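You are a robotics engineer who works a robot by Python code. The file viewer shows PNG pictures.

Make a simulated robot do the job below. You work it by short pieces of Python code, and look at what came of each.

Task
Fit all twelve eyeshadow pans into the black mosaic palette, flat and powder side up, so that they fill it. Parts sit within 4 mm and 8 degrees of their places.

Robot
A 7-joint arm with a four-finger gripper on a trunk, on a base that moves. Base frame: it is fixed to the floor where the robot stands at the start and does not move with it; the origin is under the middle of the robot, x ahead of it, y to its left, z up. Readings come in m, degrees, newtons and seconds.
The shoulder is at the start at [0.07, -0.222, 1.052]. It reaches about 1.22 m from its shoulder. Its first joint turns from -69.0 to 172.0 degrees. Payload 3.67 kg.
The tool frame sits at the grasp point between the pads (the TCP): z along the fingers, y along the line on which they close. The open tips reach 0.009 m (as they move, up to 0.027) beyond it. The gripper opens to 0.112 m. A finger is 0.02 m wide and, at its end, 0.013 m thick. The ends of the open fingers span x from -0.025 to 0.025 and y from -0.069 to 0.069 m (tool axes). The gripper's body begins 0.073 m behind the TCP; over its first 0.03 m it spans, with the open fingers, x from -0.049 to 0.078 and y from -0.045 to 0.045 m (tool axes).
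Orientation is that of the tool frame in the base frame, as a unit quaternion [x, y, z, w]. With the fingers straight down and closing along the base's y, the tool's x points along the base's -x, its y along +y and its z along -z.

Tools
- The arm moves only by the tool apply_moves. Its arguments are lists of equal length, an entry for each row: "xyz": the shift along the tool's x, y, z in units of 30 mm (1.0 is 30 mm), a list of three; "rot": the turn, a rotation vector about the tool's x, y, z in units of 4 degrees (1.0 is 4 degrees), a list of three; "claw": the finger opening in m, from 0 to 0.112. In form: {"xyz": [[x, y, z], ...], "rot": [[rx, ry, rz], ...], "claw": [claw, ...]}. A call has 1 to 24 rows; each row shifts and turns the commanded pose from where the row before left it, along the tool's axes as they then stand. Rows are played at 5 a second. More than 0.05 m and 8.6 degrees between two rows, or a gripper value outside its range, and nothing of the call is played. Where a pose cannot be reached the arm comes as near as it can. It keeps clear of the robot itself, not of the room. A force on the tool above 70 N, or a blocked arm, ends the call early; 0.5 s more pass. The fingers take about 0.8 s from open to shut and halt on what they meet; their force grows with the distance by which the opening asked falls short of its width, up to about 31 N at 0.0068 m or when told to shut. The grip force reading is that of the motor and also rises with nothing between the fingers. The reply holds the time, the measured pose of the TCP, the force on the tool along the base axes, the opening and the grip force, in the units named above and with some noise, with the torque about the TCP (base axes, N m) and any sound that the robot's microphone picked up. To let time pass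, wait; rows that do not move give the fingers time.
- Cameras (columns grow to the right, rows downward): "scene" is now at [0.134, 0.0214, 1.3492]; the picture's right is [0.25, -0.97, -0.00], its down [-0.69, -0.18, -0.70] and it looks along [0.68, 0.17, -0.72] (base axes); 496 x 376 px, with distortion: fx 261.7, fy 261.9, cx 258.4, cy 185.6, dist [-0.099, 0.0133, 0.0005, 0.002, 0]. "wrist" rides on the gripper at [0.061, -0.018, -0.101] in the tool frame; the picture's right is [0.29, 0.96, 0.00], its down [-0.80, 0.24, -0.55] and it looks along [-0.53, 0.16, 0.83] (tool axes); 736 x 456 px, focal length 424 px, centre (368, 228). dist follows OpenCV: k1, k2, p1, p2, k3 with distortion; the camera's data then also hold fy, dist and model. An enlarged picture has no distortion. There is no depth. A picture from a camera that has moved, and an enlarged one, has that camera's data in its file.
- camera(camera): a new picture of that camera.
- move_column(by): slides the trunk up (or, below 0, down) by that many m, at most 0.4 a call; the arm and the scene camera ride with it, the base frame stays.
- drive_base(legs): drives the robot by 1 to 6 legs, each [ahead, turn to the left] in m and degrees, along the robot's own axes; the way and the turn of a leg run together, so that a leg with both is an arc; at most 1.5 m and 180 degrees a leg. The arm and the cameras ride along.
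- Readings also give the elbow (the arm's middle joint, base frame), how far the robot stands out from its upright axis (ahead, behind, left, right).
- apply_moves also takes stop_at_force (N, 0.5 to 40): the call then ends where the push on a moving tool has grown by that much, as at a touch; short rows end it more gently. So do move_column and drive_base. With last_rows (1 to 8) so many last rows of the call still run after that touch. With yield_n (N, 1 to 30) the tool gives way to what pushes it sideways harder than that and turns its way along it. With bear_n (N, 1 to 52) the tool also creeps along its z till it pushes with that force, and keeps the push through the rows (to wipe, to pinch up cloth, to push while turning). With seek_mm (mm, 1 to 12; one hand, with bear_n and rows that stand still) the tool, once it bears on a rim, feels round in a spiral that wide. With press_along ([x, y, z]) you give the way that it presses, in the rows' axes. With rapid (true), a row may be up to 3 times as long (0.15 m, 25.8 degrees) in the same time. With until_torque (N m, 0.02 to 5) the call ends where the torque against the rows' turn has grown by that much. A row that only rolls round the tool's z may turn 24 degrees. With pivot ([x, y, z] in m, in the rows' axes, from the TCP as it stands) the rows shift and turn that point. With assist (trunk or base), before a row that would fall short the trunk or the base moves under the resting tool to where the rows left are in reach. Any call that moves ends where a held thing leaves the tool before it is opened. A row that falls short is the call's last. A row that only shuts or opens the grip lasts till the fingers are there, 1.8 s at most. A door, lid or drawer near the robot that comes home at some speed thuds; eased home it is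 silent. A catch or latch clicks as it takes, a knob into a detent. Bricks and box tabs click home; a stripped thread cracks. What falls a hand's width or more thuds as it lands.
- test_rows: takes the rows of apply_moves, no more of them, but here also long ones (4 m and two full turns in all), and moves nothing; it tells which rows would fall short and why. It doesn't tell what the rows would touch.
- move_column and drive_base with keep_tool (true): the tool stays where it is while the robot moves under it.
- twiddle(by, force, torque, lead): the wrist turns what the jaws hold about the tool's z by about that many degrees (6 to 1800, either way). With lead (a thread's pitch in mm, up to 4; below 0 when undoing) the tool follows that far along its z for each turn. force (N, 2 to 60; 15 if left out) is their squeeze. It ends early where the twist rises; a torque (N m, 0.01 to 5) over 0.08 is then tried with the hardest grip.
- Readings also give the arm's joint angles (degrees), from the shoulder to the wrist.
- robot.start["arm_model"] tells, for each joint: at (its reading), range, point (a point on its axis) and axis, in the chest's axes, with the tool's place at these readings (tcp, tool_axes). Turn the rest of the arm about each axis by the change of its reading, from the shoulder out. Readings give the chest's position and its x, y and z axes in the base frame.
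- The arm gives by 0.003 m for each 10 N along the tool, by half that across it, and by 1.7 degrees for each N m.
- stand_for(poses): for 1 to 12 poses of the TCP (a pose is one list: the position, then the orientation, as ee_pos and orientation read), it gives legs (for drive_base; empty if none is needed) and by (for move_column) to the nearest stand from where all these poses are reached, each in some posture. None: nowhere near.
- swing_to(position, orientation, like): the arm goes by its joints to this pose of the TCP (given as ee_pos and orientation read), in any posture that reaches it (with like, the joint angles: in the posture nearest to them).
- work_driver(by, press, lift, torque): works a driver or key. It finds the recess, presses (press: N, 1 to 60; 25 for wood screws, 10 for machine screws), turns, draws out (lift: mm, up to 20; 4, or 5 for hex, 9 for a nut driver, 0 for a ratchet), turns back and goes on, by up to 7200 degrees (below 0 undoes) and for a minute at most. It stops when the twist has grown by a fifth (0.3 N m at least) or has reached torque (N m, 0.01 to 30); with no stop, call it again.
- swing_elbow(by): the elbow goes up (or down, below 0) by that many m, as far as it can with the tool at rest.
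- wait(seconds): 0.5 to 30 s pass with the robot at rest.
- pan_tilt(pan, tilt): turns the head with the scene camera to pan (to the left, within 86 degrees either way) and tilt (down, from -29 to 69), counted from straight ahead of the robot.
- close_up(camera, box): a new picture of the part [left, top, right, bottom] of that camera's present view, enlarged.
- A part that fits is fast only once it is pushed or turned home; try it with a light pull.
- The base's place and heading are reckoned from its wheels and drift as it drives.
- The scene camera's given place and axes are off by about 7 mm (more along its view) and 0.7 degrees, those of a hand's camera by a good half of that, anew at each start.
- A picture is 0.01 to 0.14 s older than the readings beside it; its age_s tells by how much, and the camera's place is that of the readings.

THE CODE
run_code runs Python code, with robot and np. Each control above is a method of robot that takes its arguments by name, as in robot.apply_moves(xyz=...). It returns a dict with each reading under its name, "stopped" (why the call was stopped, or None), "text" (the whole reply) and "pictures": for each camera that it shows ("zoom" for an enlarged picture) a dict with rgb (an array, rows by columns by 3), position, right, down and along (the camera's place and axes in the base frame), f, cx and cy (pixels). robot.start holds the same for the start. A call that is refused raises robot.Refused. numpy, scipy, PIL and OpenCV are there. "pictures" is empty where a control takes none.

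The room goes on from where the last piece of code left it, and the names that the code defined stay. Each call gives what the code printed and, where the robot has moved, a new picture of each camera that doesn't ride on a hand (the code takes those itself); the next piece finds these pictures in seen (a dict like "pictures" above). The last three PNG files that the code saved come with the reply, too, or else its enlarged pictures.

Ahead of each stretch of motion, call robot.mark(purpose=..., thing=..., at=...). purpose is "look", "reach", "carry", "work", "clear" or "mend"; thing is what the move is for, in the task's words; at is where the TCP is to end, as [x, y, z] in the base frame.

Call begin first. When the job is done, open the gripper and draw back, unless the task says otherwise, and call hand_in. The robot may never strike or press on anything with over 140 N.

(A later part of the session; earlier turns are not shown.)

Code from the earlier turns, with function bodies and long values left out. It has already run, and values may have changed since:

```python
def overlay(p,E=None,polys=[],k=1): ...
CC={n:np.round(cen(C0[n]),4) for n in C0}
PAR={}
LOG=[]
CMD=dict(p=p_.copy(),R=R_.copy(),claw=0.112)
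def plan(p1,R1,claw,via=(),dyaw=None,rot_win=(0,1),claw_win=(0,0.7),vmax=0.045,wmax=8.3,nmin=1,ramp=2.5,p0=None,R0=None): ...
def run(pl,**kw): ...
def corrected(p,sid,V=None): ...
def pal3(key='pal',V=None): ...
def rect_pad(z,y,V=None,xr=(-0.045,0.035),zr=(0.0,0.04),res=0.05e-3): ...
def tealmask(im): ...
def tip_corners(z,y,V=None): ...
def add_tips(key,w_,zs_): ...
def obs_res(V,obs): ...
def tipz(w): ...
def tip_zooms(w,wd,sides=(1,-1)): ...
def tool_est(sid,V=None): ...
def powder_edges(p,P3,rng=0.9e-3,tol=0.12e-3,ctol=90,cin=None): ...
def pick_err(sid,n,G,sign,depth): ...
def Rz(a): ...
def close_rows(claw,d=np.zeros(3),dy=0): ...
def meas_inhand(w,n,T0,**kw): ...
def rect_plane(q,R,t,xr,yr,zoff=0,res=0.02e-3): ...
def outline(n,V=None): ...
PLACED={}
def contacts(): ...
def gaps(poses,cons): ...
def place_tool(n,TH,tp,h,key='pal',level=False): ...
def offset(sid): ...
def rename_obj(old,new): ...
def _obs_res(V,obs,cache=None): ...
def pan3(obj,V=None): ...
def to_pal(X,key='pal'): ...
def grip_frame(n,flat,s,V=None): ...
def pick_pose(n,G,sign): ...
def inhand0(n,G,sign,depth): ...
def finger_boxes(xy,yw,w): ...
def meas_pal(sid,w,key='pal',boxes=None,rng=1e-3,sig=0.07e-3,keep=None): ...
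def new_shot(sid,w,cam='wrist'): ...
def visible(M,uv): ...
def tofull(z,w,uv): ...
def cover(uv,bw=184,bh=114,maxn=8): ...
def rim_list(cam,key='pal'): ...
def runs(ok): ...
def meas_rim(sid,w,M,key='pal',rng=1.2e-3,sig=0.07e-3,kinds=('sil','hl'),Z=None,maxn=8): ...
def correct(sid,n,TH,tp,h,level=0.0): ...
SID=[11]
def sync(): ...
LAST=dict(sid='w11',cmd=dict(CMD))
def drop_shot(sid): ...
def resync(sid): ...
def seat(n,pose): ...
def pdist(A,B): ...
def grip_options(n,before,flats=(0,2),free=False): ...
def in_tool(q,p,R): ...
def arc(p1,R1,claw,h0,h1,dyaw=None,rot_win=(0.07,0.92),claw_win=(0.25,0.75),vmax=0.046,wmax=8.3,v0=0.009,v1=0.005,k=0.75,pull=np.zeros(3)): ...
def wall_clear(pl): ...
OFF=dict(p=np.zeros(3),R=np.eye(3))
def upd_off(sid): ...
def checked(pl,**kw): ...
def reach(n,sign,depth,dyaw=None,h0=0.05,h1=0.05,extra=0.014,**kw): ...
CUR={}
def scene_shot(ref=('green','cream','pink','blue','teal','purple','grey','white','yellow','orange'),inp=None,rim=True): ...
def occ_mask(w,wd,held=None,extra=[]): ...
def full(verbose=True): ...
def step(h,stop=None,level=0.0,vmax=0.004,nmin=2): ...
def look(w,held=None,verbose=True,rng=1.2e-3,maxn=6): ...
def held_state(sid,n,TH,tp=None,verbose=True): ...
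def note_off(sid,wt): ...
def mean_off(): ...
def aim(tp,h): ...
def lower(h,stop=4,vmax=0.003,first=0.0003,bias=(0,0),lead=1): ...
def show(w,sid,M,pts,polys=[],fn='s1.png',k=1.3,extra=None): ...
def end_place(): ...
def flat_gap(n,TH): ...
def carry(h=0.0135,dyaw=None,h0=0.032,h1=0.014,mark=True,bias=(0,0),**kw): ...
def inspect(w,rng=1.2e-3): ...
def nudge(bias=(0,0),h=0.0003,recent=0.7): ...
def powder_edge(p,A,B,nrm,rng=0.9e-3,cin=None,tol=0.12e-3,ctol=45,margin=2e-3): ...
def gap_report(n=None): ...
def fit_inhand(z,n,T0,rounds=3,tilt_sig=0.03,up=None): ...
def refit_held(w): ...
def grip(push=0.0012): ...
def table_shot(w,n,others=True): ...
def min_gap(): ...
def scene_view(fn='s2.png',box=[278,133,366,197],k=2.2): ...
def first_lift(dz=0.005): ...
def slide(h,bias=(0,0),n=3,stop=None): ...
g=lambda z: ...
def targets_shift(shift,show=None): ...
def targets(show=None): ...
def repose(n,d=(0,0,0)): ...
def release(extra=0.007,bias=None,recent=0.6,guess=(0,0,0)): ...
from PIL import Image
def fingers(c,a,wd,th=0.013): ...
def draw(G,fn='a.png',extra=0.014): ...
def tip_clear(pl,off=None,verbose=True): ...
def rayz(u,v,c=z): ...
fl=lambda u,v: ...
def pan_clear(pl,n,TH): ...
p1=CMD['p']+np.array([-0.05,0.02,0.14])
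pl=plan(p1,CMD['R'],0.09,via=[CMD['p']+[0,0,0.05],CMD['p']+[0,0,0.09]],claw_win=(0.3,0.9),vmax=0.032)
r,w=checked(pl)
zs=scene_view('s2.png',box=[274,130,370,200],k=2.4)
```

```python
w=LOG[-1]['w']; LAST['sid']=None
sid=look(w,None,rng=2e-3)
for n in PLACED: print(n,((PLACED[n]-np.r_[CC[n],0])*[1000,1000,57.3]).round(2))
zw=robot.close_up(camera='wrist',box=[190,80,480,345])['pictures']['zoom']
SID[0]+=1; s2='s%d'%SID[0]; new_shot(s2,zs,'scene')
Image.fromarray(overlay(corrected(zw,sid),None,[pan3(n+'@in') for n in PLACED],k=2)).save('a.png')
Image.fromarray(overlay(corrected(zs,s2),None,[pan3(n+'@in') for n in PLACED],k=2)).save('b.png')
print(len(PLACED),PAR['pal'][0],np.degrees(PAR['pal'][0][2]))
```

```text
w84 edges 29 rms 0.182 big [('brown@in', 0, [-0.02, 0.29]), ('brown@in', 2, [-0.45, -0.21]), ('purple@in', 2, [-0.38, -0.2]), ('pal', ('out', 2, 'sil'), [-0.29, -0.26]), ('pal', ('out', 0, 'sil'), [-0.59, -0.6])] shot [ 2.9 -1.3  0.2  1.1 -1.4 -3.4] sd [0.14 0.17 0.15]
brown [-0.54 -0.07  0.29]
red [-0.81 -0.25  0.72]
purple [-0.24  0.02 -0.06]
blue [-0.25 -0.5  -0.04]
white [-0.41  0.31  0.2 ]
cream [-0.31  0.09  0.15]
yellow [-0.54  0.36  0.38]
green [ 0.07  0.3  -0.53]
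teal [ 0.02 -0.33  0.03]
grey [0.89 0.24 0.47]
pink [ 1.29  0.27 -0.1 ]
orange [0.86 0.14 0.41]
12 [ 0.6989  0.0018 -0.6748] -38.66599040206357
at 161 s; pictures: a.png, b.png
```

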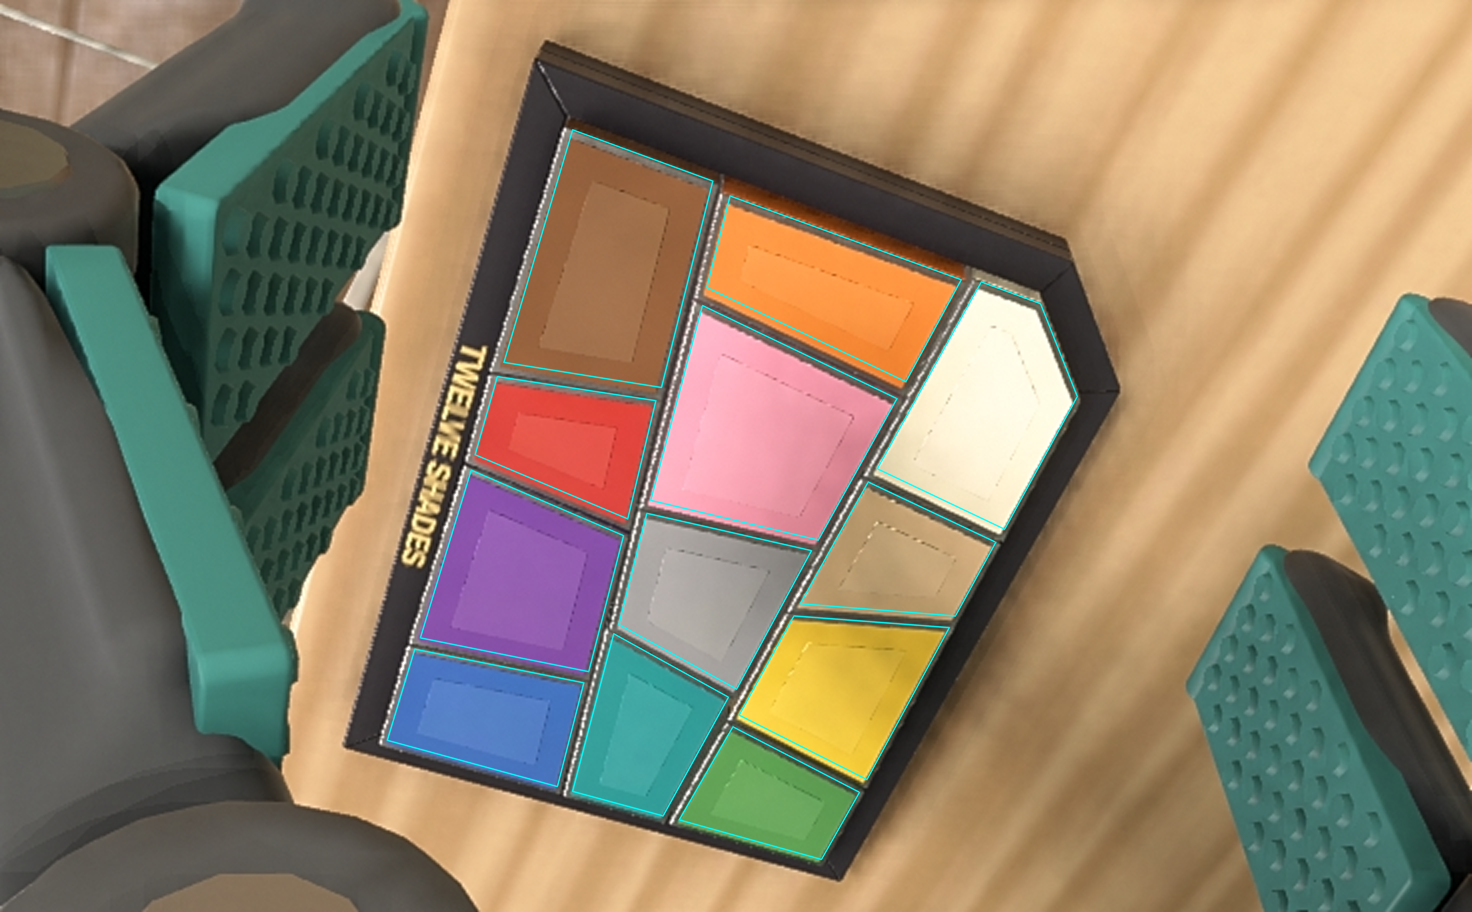

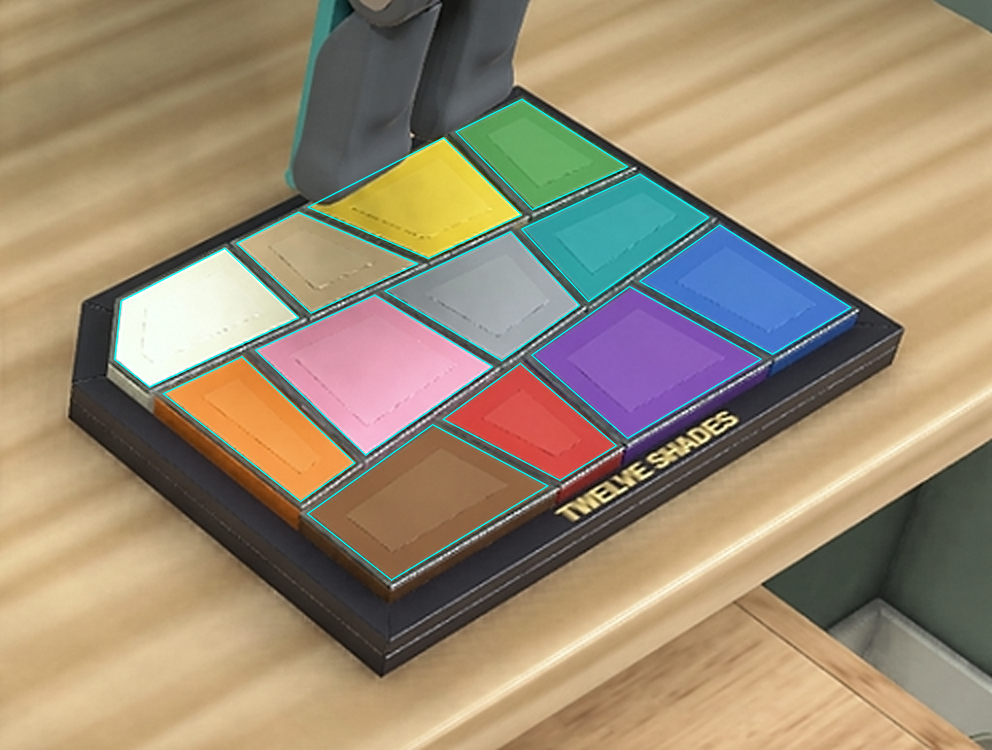

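Request:
hand_in()

```text
Handed in.
```

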